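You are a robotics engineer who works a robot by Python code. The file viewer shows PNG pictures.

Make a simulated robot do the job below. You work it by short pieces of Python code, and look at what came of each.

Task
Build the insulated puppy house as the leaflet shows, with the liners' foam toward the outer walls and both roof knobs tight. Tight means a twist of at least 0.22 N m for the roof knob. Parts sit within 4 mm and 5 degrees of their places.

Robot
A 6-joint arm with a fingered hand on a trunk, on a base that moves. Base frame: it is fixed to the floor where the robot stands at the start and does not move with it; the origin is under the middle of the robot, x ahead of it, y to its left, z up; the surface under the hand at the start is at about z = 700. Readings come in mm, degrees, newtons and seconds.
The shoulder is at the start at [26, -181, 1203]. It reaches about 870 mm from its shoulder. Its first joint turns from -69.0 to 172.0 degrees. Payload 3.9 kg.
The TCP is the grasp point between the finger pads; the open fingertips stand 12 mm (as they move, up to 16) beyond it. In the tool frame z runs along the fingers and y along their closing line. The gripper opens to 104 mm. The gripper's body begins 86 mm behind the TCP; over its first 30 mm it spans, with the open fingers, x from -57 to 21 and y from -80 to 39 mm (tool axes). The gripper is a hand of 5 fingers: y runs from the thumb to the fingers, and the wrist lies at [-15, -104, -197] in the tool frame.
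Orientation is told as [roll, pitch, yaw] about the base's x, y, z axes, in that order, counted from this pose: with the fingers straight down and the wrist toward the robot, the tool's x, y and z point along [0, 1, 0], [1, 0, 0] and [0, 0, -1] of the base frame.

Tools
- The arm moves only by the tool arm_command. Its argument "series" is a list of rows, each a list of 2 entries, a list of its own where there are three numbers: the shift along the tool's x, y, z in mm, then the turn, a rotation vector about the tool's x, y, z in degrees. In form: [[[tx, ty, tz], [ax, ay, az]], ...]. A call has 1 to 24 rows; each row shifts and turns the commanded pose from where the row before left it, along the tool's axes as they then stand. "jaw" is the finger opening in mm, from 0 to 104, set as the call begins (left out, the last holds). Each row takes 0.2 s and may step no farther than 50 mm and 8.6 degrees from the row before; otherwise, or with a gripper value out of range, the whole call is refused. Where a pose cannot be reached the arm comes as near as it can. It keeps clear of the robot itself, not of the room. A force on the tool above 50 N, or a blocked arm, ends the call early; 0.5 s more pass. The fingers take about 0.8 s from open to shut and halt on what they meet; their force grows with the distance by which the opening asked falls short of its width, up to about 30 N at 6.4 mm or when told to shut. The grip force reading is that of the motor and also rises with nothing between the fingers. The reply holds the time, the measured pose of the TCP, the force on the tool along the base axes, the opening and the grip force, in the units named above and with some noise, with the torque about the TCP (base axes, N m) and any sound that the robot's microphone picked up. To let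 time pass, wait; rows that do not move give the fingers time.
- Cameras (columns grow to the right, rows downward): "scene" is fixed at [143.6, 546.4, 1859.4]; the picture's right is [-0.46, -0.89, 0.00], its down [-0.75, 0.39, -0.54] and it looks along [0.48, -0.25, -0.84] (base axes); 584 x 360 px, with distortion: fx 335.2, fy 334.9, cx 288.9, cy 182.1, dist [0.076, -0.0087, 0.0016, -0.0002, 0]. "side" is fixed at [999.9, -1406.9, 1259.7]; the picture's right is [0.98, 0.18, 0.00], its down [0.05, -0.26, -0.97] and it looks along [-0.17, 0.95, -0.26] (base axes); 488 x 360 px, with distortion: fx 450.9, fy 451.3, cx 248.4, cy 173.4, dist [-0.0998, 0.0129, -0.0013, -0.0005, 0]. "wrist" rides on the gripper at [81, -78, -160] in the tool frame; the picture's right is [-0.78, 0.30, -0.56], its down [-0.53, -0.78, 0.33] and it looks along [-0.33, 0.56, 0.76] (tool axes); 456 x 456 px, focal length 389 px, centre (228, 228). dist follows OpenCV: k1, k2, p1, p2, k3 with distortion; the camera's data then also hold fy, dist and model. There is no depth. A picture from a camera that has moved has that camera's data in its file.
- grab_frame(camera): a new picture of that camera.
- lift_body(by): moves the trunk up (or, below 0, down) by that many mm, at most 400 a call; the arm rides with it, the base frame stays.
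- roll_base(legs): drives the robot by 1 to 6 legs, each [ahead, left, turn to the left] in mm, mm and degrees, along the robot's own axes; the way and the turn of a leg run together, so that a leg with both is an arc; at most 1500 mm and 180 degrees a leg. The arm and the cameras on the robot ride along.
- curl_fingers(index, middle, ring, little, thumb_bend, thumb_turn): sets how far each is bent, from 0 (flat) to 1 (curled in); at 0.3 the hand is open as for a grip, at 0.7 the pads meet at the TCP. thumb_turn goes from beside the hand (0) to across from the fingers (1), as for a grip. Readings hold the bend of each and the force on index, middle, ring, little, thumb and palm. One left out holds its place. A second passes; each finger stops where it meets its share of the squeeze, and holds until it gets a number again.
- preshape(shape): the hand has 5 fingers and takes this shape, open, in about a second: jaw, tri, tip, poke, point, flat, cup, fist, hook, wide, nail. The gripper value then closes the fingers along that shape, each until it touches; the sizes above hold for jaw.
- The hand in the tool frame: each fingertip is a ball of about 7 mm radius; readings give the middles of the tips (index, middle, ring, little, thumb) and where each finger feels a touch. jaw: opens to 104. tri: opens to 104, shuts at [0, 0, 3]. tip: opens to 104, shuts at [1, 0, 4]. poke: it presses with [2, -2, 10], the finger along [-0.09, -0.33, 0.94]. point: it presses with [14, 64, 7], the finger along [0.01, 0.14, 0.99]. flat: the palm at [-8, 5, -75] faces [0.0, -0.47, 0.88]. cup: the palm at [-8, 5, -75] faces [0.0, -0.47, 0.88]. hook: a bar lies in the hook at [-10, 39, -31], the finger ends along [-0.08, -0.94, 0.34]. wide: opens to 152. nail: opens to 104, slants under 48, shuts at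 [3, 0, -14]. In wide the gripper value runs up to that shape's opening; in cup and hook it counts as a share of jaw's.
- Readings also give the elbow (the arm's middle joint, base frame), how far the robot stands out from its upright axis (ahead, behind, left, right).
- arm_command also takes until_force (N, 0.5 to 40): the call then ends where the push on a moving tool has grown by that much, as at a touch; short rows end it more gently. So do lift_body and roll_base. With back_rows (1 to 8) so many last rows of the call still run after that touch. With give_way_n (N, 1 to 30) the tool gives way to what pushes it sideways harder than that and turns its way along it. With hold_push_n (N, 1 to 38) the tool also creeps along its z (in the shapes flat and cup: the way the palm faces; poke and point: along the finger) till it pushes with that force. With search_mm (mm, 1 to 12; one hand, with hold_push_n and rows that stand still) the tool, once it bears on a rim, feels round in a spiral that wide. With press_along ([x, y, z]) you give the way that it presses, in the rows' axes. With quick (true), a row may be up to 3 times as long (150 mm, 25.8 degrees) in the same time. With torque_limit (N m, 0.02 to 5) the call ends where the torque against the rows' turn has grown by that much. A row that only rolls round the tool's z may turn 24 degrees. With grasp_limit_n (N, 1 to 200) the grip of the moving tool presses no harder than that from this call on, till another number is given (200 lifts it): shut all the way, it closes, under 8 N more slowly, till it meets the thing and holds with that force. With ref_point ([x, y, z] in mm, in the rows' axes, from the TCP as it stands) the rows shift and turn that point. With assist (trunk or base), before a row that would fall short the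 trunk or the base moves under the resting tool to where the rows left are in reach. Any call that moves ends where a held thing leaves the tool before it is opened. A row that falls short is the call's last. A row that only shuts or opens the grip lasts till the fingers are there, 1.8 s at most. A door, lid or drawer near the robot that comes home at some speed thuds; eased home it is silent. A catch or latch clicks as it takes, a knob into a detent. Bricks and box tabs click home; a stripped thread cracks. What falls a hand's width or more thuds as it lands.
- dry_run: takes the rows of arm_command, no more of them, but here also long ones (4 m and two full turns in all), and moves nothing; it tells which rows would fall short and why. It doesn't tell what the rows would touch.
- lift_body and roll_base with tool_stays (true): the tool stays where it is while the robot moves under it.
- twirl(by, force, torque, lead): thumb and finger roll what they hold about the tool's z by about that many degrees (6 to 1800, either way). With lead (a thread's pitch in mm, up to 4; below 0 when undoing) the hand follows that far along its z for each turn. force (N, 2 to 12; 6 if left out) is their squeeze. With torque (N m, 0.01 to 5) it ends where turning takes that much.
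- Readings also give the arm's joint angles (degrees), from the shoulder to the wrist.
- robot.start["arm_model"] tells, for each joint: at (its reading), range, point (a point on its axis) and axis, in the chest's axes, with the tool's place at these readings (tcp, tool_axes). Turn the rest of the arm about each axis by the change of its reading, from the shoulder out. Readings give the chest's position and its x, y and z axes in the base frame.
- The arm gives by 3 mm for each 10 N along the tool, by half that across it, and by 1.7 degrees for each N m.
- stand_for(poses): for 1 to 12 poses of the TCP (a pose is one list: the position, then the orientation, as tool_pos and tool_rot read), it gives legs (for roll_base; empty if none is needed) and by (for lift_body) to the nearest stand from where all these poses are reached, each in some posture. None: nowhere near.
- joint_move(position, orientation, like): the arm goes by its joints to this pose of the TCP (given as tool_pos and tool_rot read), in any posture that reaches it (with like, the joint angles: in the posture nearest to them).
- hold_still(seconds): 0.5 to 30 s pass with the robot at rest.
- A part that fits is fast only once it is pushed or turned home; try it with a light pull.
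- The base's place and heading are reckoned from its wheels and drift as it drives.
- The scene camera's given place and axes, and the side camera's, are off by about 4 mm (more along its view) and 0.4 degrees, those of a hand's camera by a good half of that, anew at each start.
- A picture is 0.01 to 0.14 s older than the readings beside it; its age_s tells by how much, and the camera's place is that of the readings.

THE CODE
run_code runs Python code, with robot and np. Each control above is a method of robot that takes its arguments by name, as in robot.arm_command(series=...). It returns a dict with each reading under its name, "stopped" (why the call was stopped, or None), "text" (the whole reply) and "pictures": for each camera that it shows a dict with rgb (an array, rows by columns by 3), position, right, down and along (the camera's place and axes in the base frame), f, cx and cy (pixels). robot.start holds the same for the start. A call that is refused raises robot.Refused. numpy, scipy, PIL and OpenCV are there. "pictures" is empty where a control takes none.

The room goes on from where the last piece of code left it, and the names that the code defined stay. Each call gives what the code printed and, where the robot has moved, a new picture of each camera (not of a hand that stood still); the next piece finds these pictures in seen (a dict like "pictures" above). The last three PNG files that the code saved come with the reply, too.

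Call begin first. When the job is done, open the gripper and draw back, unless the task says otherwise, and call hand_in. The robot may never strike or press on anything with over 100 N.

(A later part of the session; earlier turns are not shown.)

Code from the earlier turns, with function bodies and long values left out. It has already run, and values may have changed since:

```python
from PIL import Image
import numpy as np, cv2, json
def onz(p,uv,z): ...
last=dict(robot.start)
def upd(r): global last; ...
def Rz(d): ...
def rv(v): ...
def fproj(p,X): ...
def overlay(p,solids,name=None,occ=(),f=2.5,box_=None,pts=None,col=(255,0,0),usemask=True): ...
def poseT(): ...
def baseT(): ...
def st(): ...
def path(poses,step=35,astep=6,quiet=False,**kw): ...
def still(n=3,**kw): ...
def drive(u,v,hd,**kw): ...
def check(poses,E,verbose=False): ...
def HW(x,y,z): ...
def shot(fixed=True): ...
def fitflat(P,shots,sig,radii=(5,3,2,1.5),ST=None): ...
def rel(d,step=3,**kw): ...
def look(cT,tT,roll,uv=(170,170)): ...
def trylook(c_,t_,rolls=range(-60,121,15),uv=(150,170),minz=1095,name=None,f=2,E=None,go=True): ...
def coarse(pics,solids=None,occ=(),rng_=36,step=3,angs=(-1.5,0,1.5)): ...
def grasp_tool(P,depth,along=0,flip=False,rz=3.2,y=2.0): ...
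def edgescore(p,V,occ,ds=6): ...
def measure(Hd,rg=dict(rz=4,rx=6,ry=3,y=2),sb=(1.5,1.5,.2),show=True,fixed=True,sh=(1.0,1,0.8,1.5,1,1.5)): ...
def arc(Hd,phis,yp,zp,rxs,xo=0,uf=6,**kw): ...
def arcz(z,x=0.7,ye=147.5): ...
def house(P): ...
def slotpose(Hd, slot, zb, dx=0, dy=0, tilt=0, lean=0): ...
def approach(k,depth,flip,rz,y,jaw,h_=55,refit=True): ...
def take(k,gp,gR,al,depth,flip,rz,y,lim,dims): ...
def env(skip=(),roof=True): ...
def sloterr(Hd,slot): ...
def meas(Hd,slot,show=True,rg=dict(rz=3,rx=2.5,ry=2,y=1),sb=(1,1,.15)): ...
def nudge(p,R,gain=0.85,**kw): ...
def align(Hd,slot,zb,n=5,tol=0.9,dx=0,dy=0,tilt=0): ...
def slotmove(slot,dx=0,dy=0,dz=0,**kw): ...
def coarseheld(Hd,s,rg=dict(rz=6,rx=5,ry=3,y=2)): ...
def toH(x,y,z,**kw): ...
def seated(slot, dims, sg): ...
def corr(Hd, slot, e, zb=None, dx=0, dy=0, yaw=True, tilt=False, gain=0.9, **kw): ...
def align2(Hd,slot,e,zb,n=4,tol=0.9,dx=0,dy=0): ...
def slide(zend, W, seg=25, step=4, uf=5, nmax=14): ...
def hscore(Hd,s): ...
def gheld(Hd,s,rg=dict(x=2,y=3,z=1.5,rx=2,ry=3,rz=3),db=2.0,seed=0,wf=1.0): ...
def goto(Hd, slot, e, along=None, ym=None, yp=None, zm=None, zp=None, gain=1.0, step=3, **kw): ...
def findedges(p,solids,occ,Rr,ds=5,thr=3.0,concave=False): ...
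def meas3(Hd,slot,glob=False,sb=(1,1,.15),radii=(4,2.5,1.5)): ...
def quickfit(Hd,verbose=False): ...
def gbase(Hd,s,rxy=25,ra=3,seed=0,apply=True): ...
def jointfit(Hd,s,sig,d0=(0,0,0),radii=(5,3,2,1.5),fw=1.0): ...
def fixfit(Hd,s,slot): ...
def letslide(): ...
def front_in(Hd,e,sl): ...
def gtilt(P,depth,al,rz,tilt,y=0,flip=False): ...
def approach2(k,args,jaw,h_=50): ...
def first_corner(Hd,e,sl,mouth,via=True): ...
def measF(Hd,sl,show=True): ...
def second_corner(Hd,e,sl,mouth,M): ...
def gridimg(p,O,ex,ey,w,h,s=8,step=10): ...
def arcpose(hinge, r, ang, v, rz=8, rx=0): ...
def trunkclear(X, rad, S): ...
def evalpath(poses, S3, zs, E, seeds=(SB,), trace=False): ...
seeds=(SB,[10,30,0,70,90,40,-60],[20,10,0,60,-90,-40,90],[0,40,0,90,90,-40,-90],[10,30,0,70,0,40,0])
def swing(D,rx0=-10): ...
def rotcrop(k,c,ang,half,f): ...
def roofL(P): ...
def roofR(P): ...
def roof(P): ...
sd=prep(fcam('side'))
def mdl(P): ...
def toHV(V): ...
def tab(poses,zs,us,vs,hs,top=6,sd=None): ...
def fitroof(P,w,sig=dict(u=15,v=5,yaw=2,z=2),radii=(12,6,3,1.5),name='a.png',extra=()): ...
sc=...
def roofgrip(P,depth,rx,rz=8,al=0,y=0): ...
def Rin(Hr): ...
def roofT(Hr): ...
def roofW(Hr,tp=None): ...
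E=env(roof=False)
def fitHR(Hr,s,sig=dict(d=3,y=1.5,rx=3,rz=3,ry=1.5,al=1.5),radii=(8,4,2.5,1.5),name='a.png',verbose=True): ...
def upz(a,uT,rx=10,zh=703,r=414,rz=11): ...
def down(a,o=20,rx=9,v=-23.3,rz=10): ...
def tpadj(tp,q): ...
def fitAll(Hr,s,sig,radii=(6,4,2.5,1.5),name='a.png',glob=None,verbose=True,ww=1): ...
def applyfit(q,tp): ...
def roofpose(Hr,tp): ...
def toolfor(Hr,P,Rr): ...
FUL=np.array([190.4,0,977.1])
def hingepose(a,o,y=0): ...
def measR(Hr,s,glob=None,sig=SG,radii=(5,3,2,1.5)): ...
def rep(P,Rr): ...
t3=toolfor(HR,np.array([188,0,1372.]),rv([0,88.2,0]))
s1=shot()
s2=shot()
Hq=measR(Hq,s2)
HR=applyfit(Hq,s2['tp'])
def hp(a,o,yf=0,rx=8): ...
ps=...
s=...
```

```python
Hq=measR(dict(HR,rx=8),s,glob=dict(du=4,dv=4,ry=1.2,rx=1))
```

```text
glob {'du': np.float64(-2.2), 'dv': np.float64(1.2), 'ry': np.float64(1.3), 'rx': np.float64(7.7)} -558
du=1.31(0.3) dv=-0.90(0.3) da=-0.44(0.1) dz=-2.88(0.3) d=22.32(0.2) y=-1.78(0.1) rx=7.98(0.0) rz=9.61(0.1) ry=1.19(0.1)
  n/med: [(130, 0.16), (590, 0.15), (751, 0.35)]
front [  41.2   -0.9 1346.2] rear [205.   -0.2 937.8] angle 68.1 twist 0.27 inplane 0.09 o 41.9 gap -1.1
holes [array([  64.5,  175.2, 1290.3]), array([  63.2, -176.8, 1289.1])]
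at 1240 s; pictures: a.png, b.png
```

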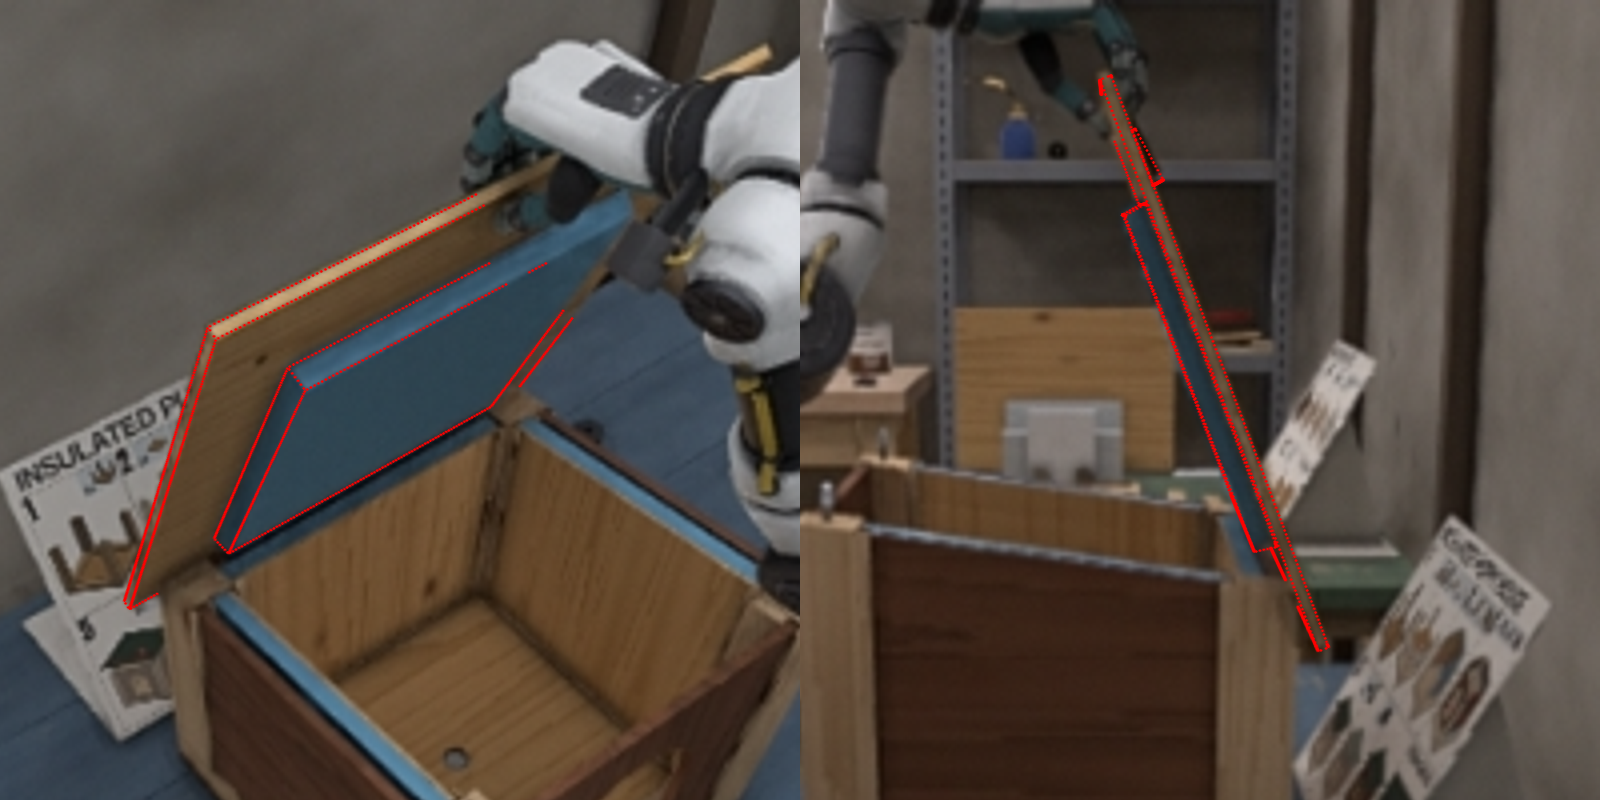

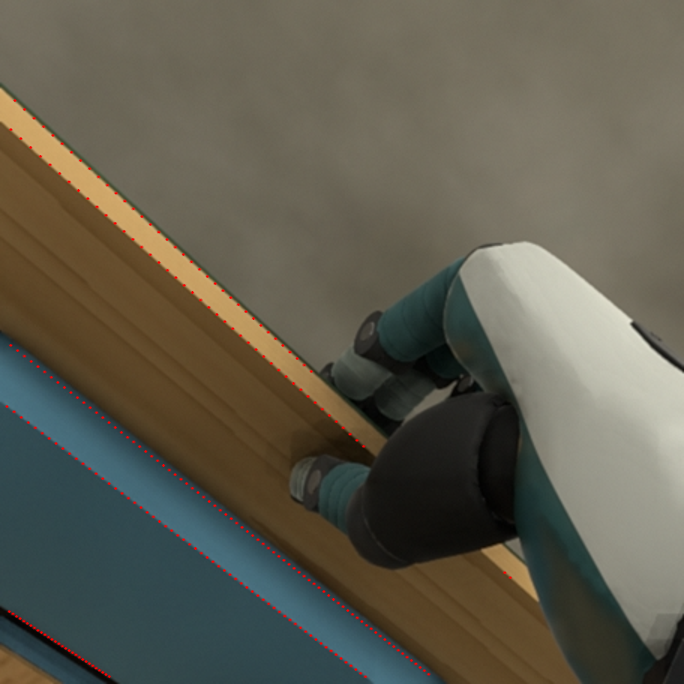

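```python
HR=applyfit(Hq,s['tp']);tp=poseT();b=baseT()
Ss=[(u,b[1],b[2]) for u in (80,20,-40,-100,-160,-190)]
res=evalpath([tp,tp],Ss,[1351,1351],E,seeds=[last['joint angles']]);print(np.round(res[1]),np.round(res[2]))
print(evalpath([hp(68,38),hp(45,20),hp(20,16),hp(8,19)],[(-175,b[1],b[2])],[1351]*4,E,seeds=[seeds[0]],trace=True))
if res[1].min()>5:
    drive(-178,b[1],b[2],tool_stays=True);s=shot()
```

```text
base [ 83.3 -36.6  44.4]
[11. 21. 31. 42. 26. -1.] [ 66.  98. 145. 179. 207. 247.]
   [ 750.9  -21.  1334.4] 1351 [ 80.  30.   0.  37.  -8. -53.   7.] m 17 c 220
   [ 610.6  -21.5 1265.5] 1351 [ 24.  38.   0.  99. -22. -53.  42.] m 45 c 129
   [ 512.1  -21.9 1123. ] 1351 [ -4.  33.   0.  90. -97. -48. 112.] m 40 c 73
   [ 493.6  -21.9 1041.3] 1351 [  -1.   26.    0.   67. -127.  -63.  139.] m 33 c 39
(array([17.]), array([17.]), array([39.5]))
at 1240 s; pictures: none, as the robot has not moved
```

```python
Hq=measR(HR,s,glob=dict(du=12,dv=12,da=1,ry=2,rx=2))
```

```text
glob {'du': np.float64(0.8), 'dv': np.float64(-1.1), 'da': np.float64(-0.7), 'ry': np.float64(0.5), 'rx': np.float64(7.7)} -574
du=1.50(0.3) dv=-1.06(0.3) da=-0.49(0.1) dz=-3.12(0.3) d=22.43(0.2) y=-1.84(0.1) rx=7.97(0.0) rz=9.57(0.1) ry=1.21(0.1)
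  n/med: [(130, 0.18), (588, 0.15), (756, 0.35)]
front [  41.3   -1.1 1346. ] rear [205.1  -0.4 937.7] angle 68.1 twist 0.29 inplane 0.09 o 42.0 gap -1.0
holes [array([  64.7,  175. , 1290.1]), array([  63.2, -177. , 1288.9])]
at 1240 s; pictures: a.png, b.png
```

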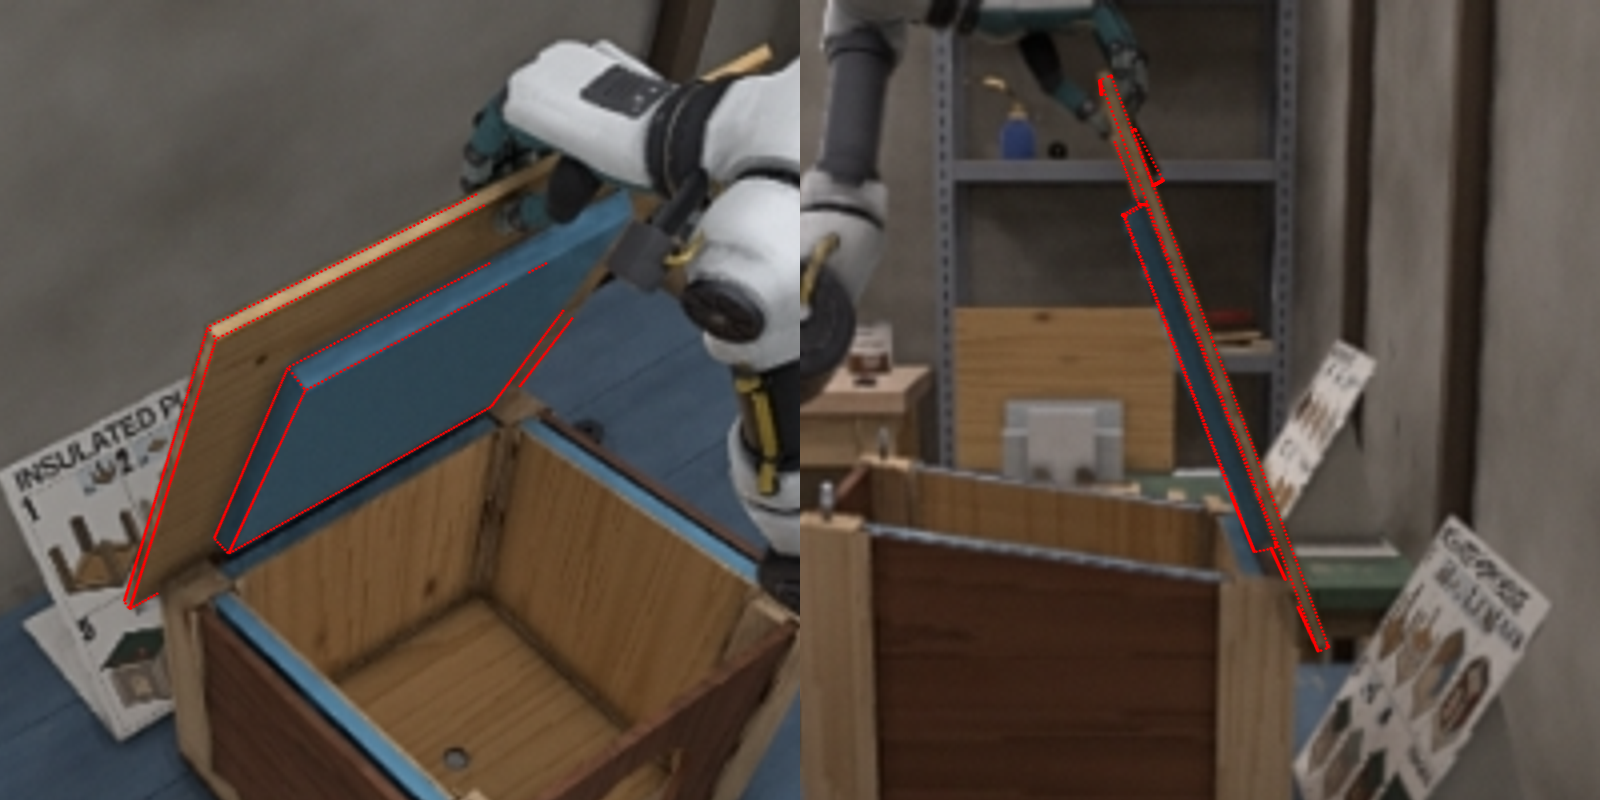

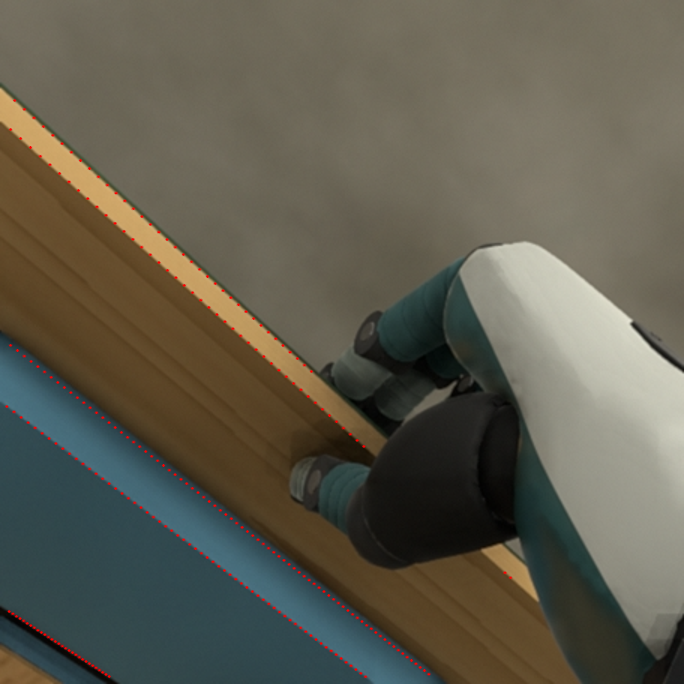

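```python
b=baseT();drive(-152,b[1],b[2],tool_stays=True);s=shot()
```

```text
T pos [ 752.6  -24.8 1331.3] rot [ -6.5 -29.4  11.3] F [  1.8   0.  -11.3] M [0.04, 0.08, 0.05] open 0.9 grip 30.3 ff [14.6, 5.5, 4.8, 0.1, 27.4, 0.0] q [ 72  31   0  52  -6 -60   9] stop None
   | touch: [[6.2, 4.4, 2.4], [-10.3, 2.3, 2.5], [-25.5, -1.4, 0.5], -, [-0.5, -6.3, 2.7]]
base [-155.   -40.9   44.4]
at 1245 s; pictures: scene, wrist, side
```

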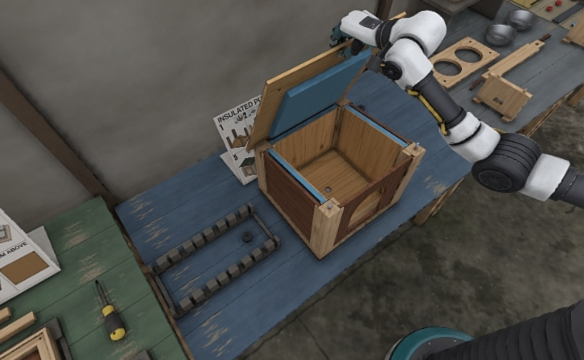

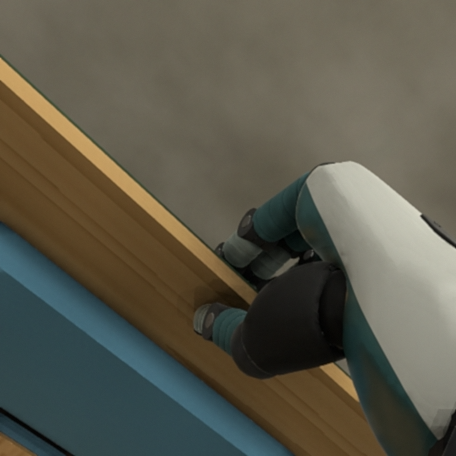

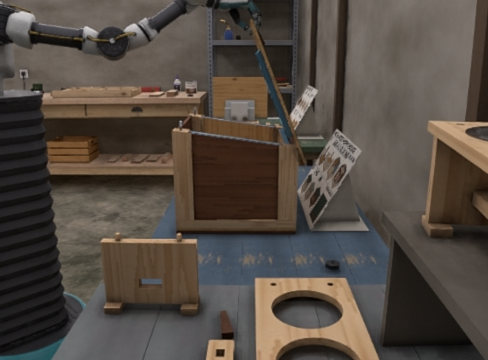

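```python
Hq=measR(HR,s,glob=dict(du=12,dv=12,da=1,ry=2,rx=2))
```

```text
glob {'du': np.float64(0.9), 'dv': np.float64(-0.7), 'da': np.float64(-0.0), 'ry': np.float64(0.6), 'rx': np.float64(8.2)} -543
du=0.83(0.3) dv=1.17(0.3) da=0.36(0.1) dz=-2.06(0.3) d=19.23(0.2) y=-1.84(0.1) rx=8.43(0.0) rz=10.13(0.1) ry=0.79(0.1)
  n/med: [(129, 0.19), (585, 0.15), (753, 0.34)]
front [  43.5   -2.7 1344.7] rear [205.6  -2.6 935.6] angle 68.4 twist 0.29 inplane 0.01 o 44.2 gap -1.1
holes [array([  66.8,  173.3, 1288.4]), array([  65.2, -178.7, 1287.7])]
at 1245 s; pictures: a.png, b.png
```

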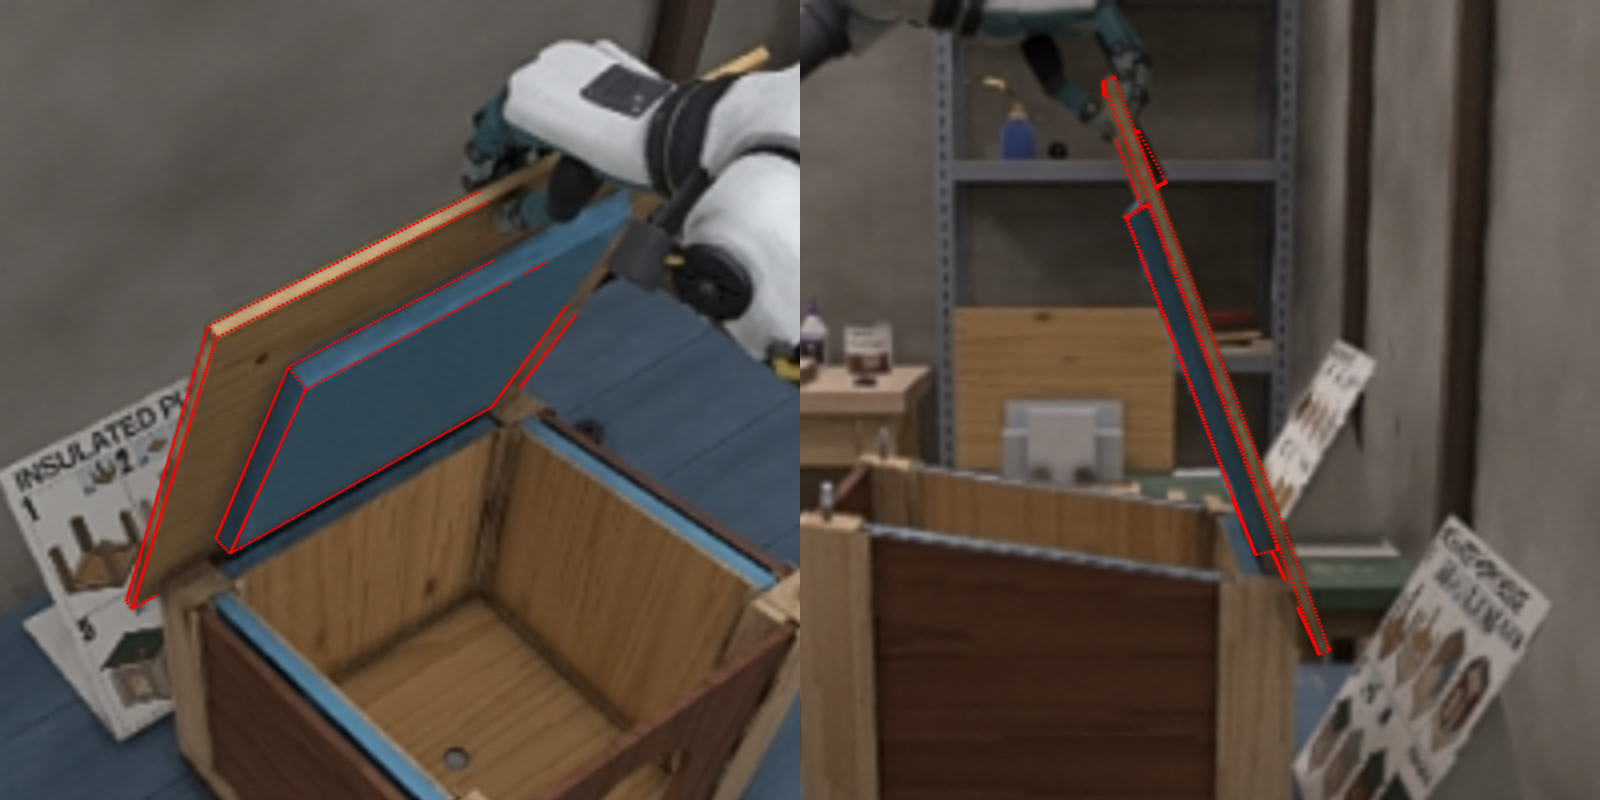

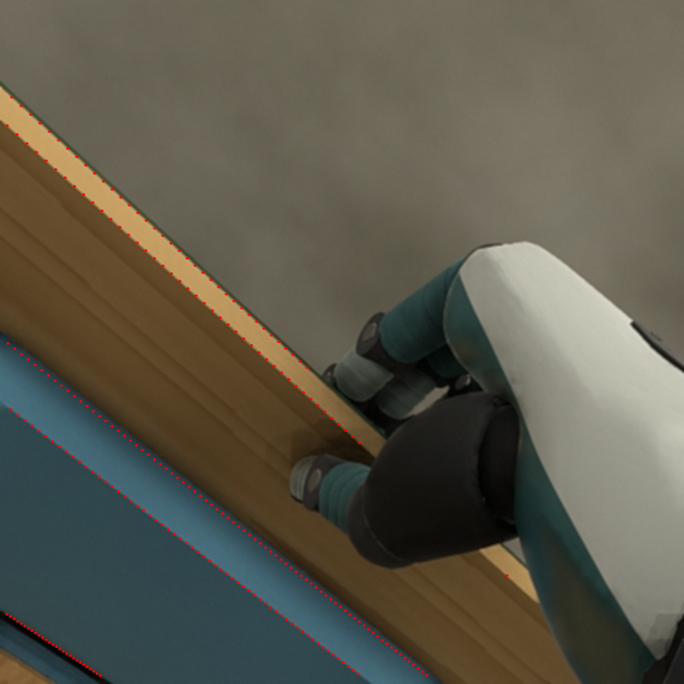

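```python
HR=applyfit(Hq,s['tp']);HR.update(d=20,dz=-2.3,ry=0.9,rz=10)
def hp(a,o,yf=0,rx=8,yr=0):
    P,Rr=hingepose(a,o,yr);th_=-np.degrees((yf-yr)/(440-o));Rr=Rr@Rz(th_);P=FUL+[0,yr,0]-Rr@np.array([440-o,0,0]);return toolfor(dict(HR,rx=rx),P,Rr)
ps=[hp(68,44,8,8,-1),hp(62,38,6),hp(55,31,4),hp(48,25,2),hp(43,21,0),hp(38,19,0)]
if check(ps,E):
    path(ps[:1],step=4,astep=1,quiet=True);path(ps[1:],step=12,astep=2);s=shot()
```

```text
base [-154.   -45.5   44.8]
check: margin 37 err 0.0 clear 183 ('Pdoor', 8) qend [ 10.  36.   0. 107. -40. -51.  55.]
T pos [ 574.7  -22.5 1230.6] rot [-17.2 -58.5  19.9] F [ 2.8 -0.1 -8.4] M [0.0, 0.07, 0.04] open 0.0 grip 29.6 ff [13.4, 4.8, 6.0, 0.1, 29.0, 0.0] q [  9  36   0 106 -40 -50  57] stop None
   | touch: [[6.1, 4.6, 2.6], [-10.7, 1.1, 4.1], [-25.7, -1.1, 0.3], -, [-0.6, -5.9, 2.7]]
at 1250 s; pictures: scene, wrist, side
```

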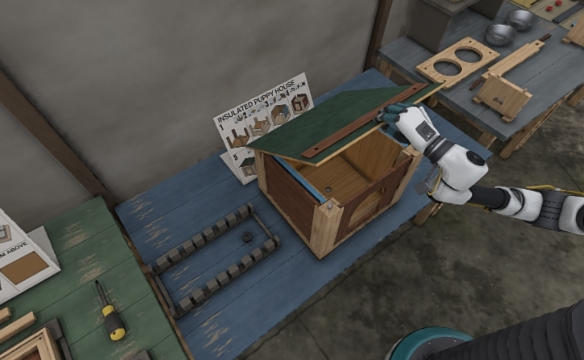

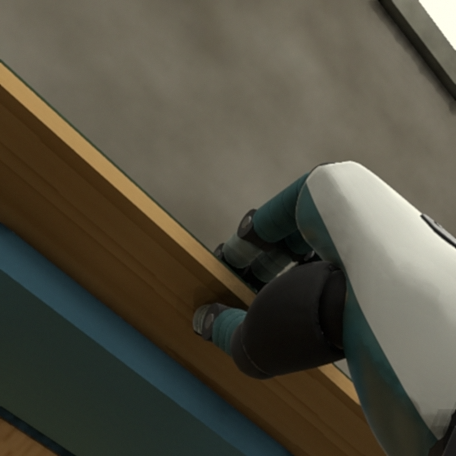

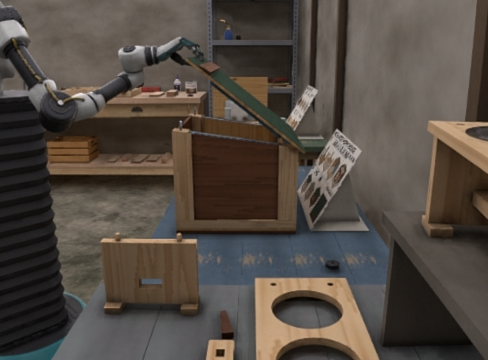

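```python
Hq=measR(dict(HR,rx=8),s,glob=dict(du=5,dv=5,dz=3,ry=1.5,rx=1))
```

```text
glob {'du': np.float64(-1.0), 'dv': np.float64(-0.2), 'dz': np.float64(-1.3), 'ry': np.float64(-0.2), 'rx': np.float64(8.4)} -664
du=-2.81(0.3) dv=0.03(0.3) da=-0.23(0.2) dz=-1.04(0.1) d=18.36(0.2) y=0.99(0.1) rx=8.40(0.0) rz=10.05(0.1) ry=0.63(0.2)
  n/med: [(132, 0.22), (740, 0.22), (785, 0.22)]
front [-142.    -0.4 1238.5] rear [203.1   1.  965.6] angle 38.3 twist 0.11 inplane 0.18 o 17.1 gap -1.2
holes [array([ -94.5,  175.8, 1201.4]), array([ -94. , -176.2, 1200.2])]
at 1250 s; pictures: a.png, b.png
```

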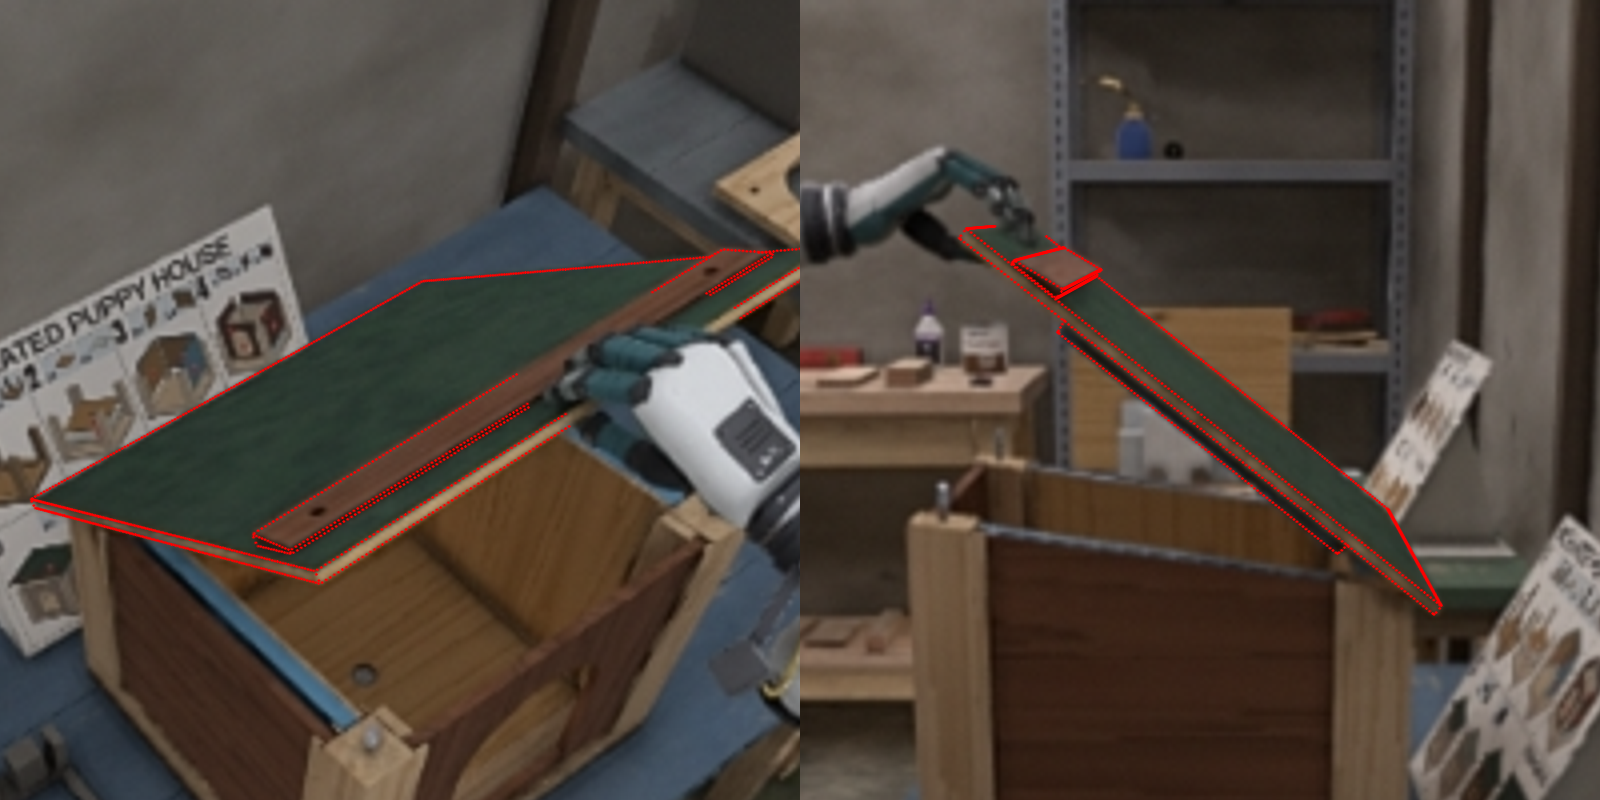

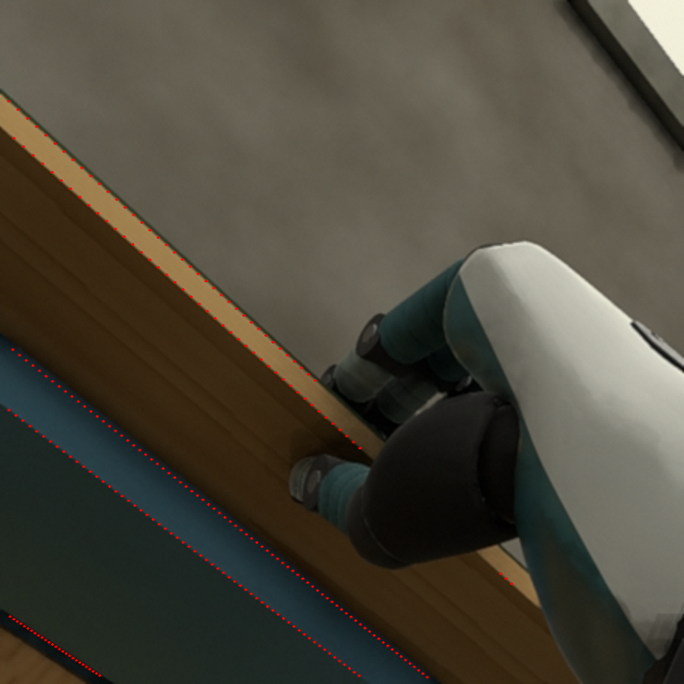

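```python
HR=applyfit(Hq,s['tp']);HR.update(rz=10,ry=0.5)
ps=[hp(32,17),hp(26,16.5),hp(20,16),hp(14.5,15.5)]
r_=evalpath([poseT()]+ps+[hp(8,19)],[baseT()],[1351]*6,E,seeds=[last['joint angles']]);print(r_)
if r_[2][0]>15 and check(ps,E):
    if path(ps[:2],step=12,astep=2,quiet=True): path(ps[2:],step=5,astep=1,until_force=4)
    still(3);s=shot()
```

```text
base [-156.7  -42.6   44.5]
(array([15.9]), array([34.6]), array([30.9]))
check: margin 37 err 0.0 clear 77 ('Pdoor', 14) qend [  -7.   28.    0.   85. -113.  -54.  123.]
T pos [ 494.2  -24.  1084.4] rot [-57.  -77.7  57.4] F [-0.2 -0.6 -6. ] M [-0.02, 0.06, 0.02] open 0.1 grip 29.8 ff [14.3, 5.9, 5.0, 0.0, 31.0, 0.0] q [  -7   28    0   84 -113  -54  124] stop None
   | touch: [[6.0, 3.1, 2.7], [-10.9, 1.4, 3.4], [-26.3, -1.4, -1.1], -, [-1.4, -6.1, 2.8]]
T pos [ 494.3  -24.1 1084.4] rot [-56.9 -77.7  57.3] F [-0.2  0.  -5.1] M [-0.01, 0.08, 0.0] open 0.1 grip 29.8 ff [14.4, 5.7, 4.7, 0.1, 30.9, 0.0] q [  -7   28    0   84 -113  -54  124] stop None
   | mean force: [-0.78, 0.36, -6.06]
   | touch: [[7.1, 3.8, 3.6], [-11.1, 0.6, 2.5], [-26.1, -0.9, -0.7], -, [-1.2, -6.7, 3.2]]
at 1257 s; pictures: scene, wrist, side
```

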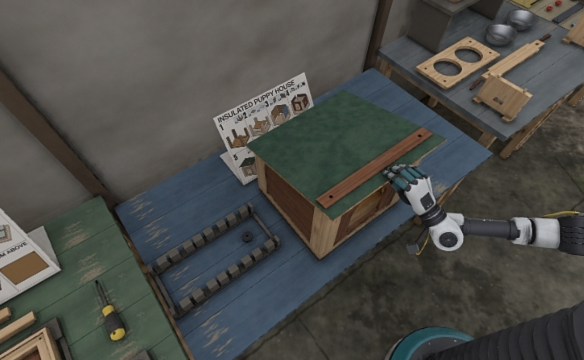

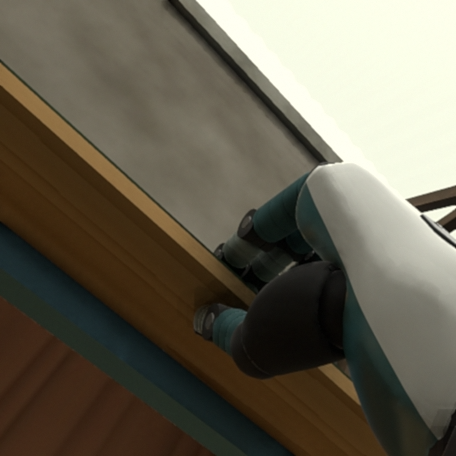

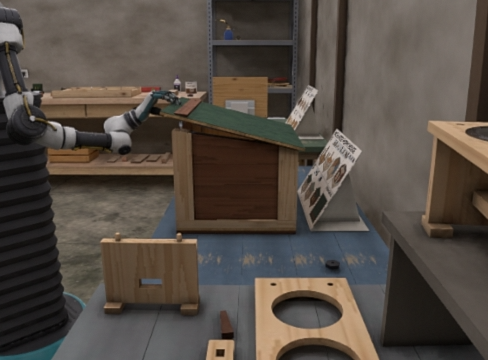

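```python
Hq=measR(dict(HR,rx=8),s,glob=dict(du=4,dv=4,dz=3,ry=1,rx=1))
```

```text
glob {'du': np.float64(1.8), 'dv': np.float64(-1.1), 'dz': np.float64(-0.5), 'ry': np.float64(0.6), 'rx': np.float64(8.2)} -728
du=-0.79(0.4) dv=-0.01(0.2) da=0.47(0.1) dz=-0.24(0.2) d=17.04(0.4) y=0.56(0.3) rx=8.14(0.0) rz=10.46(0.1) ry=0.20(0.1)
  n/med: [(111, 0.31), (822, 0.17), (770, 0.27)]
front [-221.3   -1.9 1085.1] rear [204.    0.4 972.5] angle 14.8 twist 0.09 inplane 0.30 o 14.4 gap -1.0
holes [array([-163.3,  174.4, 1070. ]), array([-161.6, -177.6, 1069. ])]
at 1257 s; pictures: a.png, b.png
```

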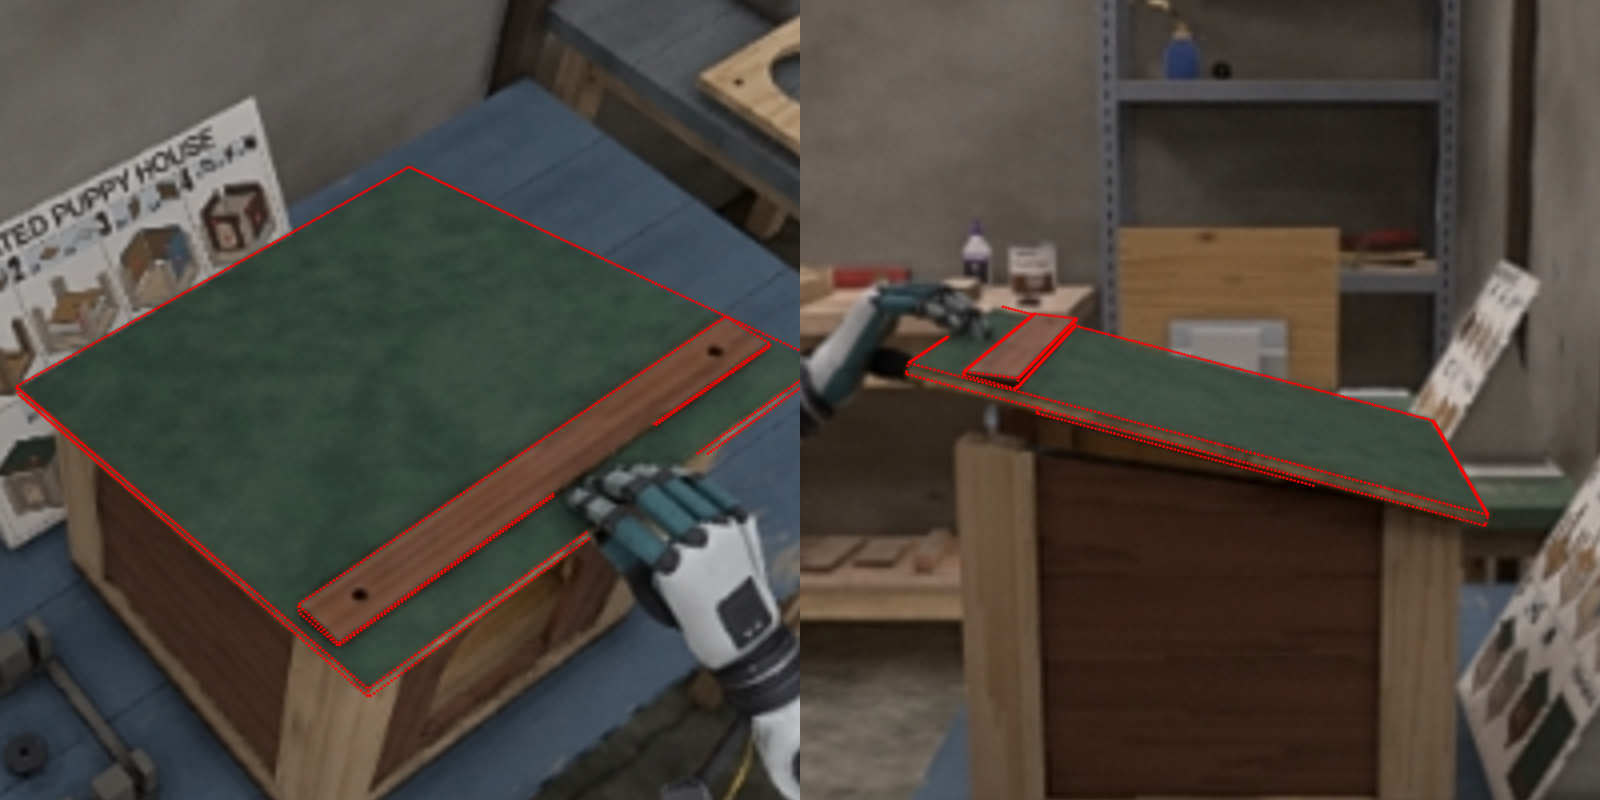

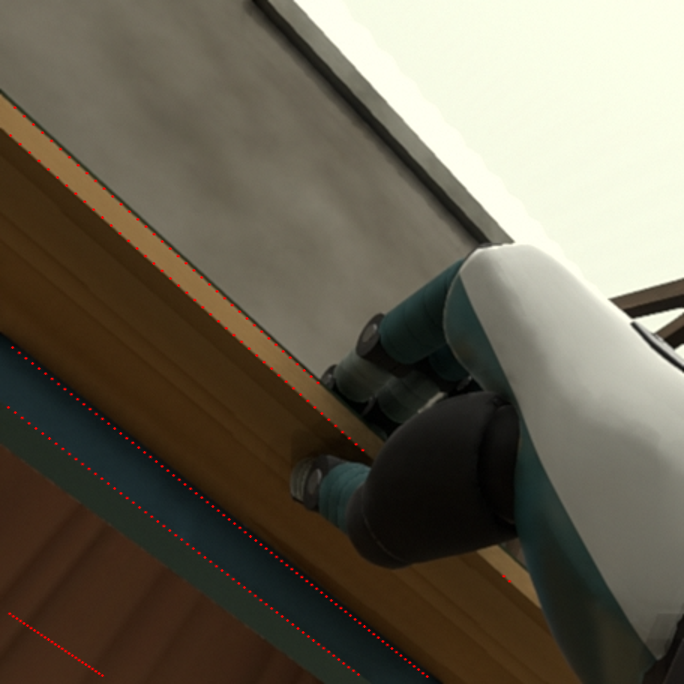

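```python
P,Rr=roofpose(Hq,tpadj(s['tp'],dict(Hq,dz=0)))
hs=[HW(*(P+Rr@[59,y,13.6])) for y in(176,-176)];sts=[HW(-166.2,y,z) for y in(176.2,-176.2) for z in(1027,1056)]
cs=[]
for h_ in hs:
    u,v=fproj(s['sc'],h_[None])[0];cs.append(overlay(s['sc'],[],f=16,box_=(int(u)-12,int(v)-12,int(u)+12,int(v)+12),pts=[h_]))
    g=s['sc']['rgb'][int(v)-4:int(v)+6,int(u)-4:int(u)+6].astype(float).sum(2);wg=np.clip(np.median(g)*0.85-g,0,None);yy,xx=np.mgrid[int(v)-4:int(v)+6,int(u)-4:int(u)+6]
    c_=np.array([(wg*xx).sum(),(wg*yy).sum()])/wg.sum();X=onz(s['sc'],c_,h_[2]);print('hole seen - model',(toHV(X[None])-toHV(h_[None])).round(2))
u,v=fproj(s['sd'],sts[3][None])[0];cs.append(overlay(s['sd'],[],f=16,box_=(int(u)-12,int(v)-8,int(u)+12,int(v)+16),pts=sts[2:]))
Image.fromarray(np.hstack(cs)).save('a.png')
cs=[]
for X in sts[1::2]:
    u,v=fproj(sc,X[None])[0];cs.append(overlay(sc,[],f=16,box_=(int(u)-12,int(v)-8,int(u)+12,int(v)+16),pts=sts))
for X in sts[1::2]:
    u,v=fproj(sd,X[None])[0];cs.append(overlay(sd,[],f=16,box_=(int(u)-12,int(v)-8,int(u)+12,int(v)+16),pts=sts))
Image.fromarray(np.hstack(cs)).save('b.png')
```

```text
hole seen - model [[ 0.5 -0.5  0. ]]
hole seen - model [[-1.1 -0.2  0. ]]
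at 1257 s; pictures: a.png, b.png
```

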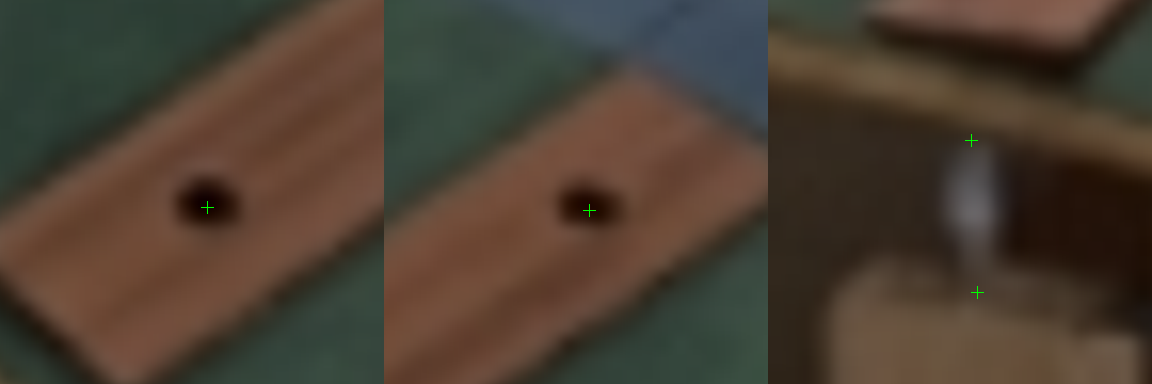

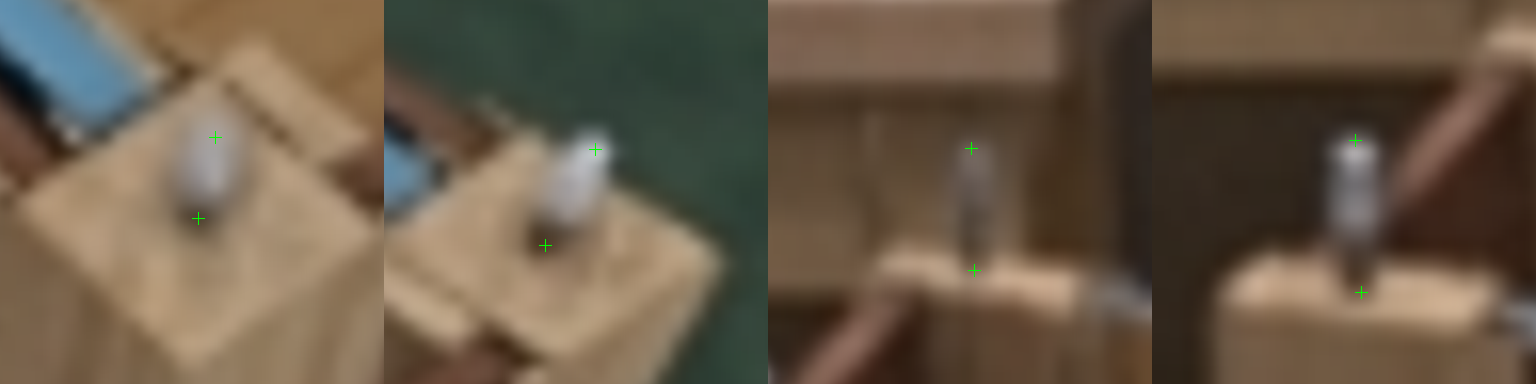

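```python
HR=applyfit(Hq,s['tp']);p,R=poseT()
nudge(p+[-3.9,2.0,-9.5],R@rv([1.2,0,0]),gain=1);st();s=shot()
```

```text
base [-157.3  -47.9   45. ]
T pos [ 491.6  -22.1 1074.1] rot [-53.2 -77.7  53.7] F [ 2.4 -0.6 -6.8] M [-0.01, 0.0, 0.02] open 0.1 grip 29.6 ff [13.7, 5.8, 4.3, 0.0, 29.8, 0.1] q [  -7   27    0   83 -114  -54  124] stop None
   | mean force: [1.23, -0.67, -6.86]
   | touch: [[6.0, 4.4, 2.8], [-10.8, 1.3, 3.2], [-25.6, -2.0, -1.2], -, [-1.1, -5.9, 3.2]]
at 1259 s; pictures: scene, wrist, side
```

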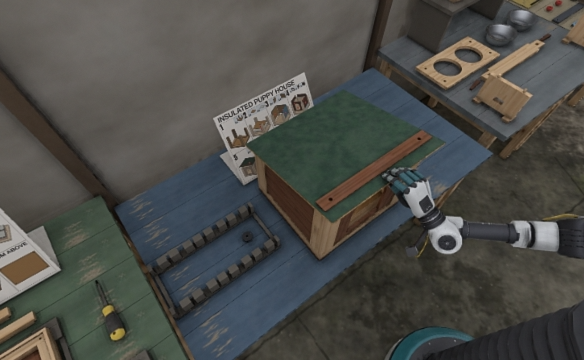

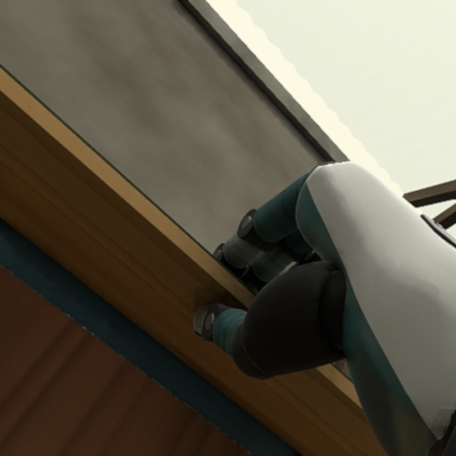

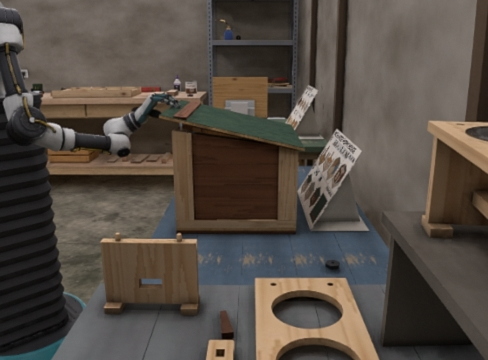

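```python
def holes(Hq,s):
    P,Rr=roofpose(Hq,tpadj(s['tp'],dict(Hq,dz=0)));out=[]
    for y in(176,-176):
        h_=HW(*(P+Rr@[59,y,13.6]));u,v=fproj(s['sc'],h_[None])[0]
        g=s['sc']['rgb'][int(v)-4:int(v)+6,int(u)-4:int(u)+6].astype(float).sum(2);wg=np.clip(np.median(g)*0.85-g,0,None);yy,xx=np.mgrid[int(v)-4:int(v)+6,int(u)-4:int(u)+6]
        c_=np.array([(wg*xx).sum(),(wg*yy).sum()])/wg.sum();X=onz(s['sc'],c_,h_[2]);out.append((toHV(X[None])[0]-toHV(h_[None])[0]+P+Rr@[60.9,y,0]).round(1))
    print('holes by centroid',out)
Hq=measR(dict(HR,rx=8),s);holes(Hq,s)
```

```text
du=0.09(0.4) dv=0.06(0.2) da=-0.00(0.1) dz=0.38(0.2) d=17.52(0.3) y=-0.57(0.2) rx=5.95(0.0) rz=9.92(0.1) ry=0.40(0.1)
  n/med: [(114, 0.23), (825, 0.19), (762, 0.28)]
front [-223.8    0.1 1073.9] rear [204.5   0.6 972.8] angle 13.3 twist 0.09 inplane 0.06 o 14.7 gap -0.9
holes [array([-164.6,  176.2, 1060.2]), array([-164.4, -175.8, 1059.6])]
holes by centroid [array([-164.8,  175.4, 1060.2]), array([-164.7, -176.1, 1059.6])]
at 1259 s; pictures: a.png, b.png
```

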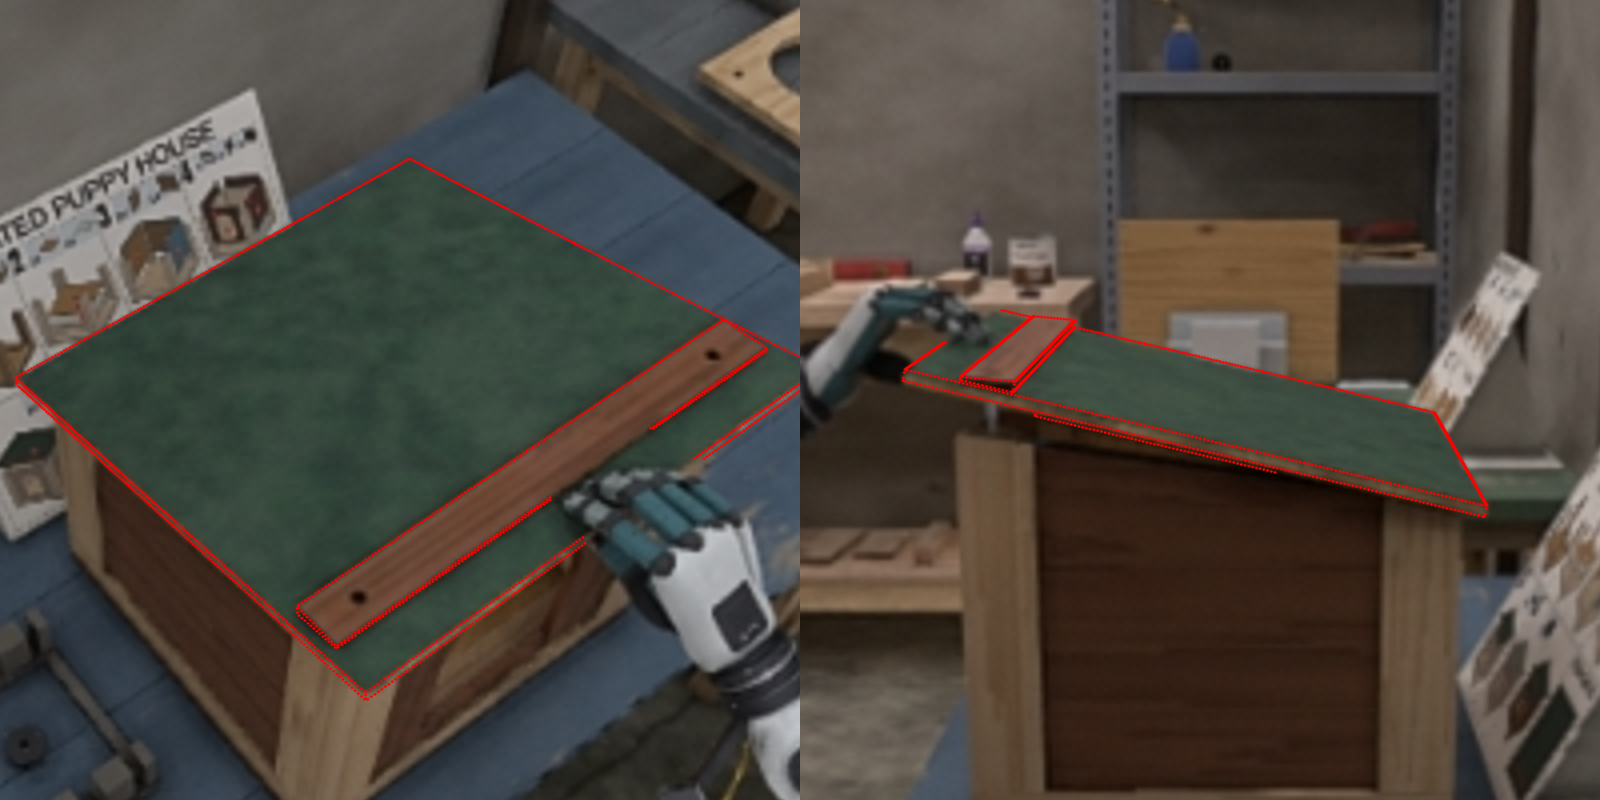

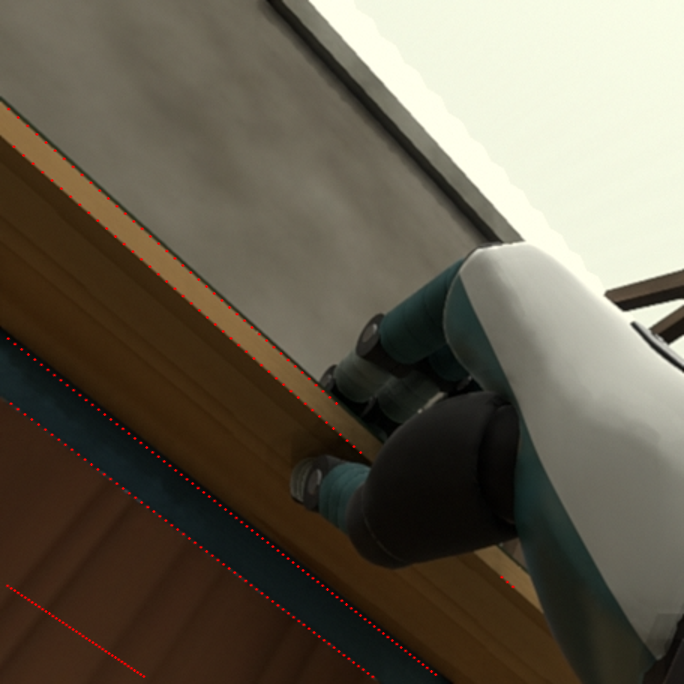

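```python
p,R=poseT()
path([(p+[-1.6,0.2,-3],R),(p+[-1.8,0.2,-16],R)],step=1.5,until_force=4.5);still(3);s=shot()
```

```text
T pos [ 490.1  -19.6 1057.3] rot [-52.6 -77.4  53. ] F [ 1.1  0.6 -5.9] M [0.05, -0.05, -0.01] open 0.0 grip 30.2 ff [12.4, 6.6, 2.9, 0.0, 27.6, 0.0] q [  -6   26    0   81 -117  -55  127] stop None
   | touch: [[9.7, 4.4, 3.4], [-11.3, 1.1, 4.5], [-26.4, -1.1, -1.3], -, [-1.1, -6.3, 2.8]]
T pos [ 489.9  -21.3 1057.2] rot [-52.5 -77.3  52.9] F [ 1.5  0.3 -5.3] M [0.02, 0.02, -0.02] open 1.6 grip 29.6 ff [14.2, 6.2, 2.5, 0.0, 28.9, 0.1] q [  -7   26    0   81 -116  -55  127] stop None
   | mean force: [0.75, 0.77, -6.08]
   | touch: [[5.6, 3.8, 2.7], [-10.2, 1.4, 3.5], [-27.2, -1.8, -0.3], -, [-2.9, -5.7, 2.8]]
at 1263 s; pictures: scene, wrist, side
```

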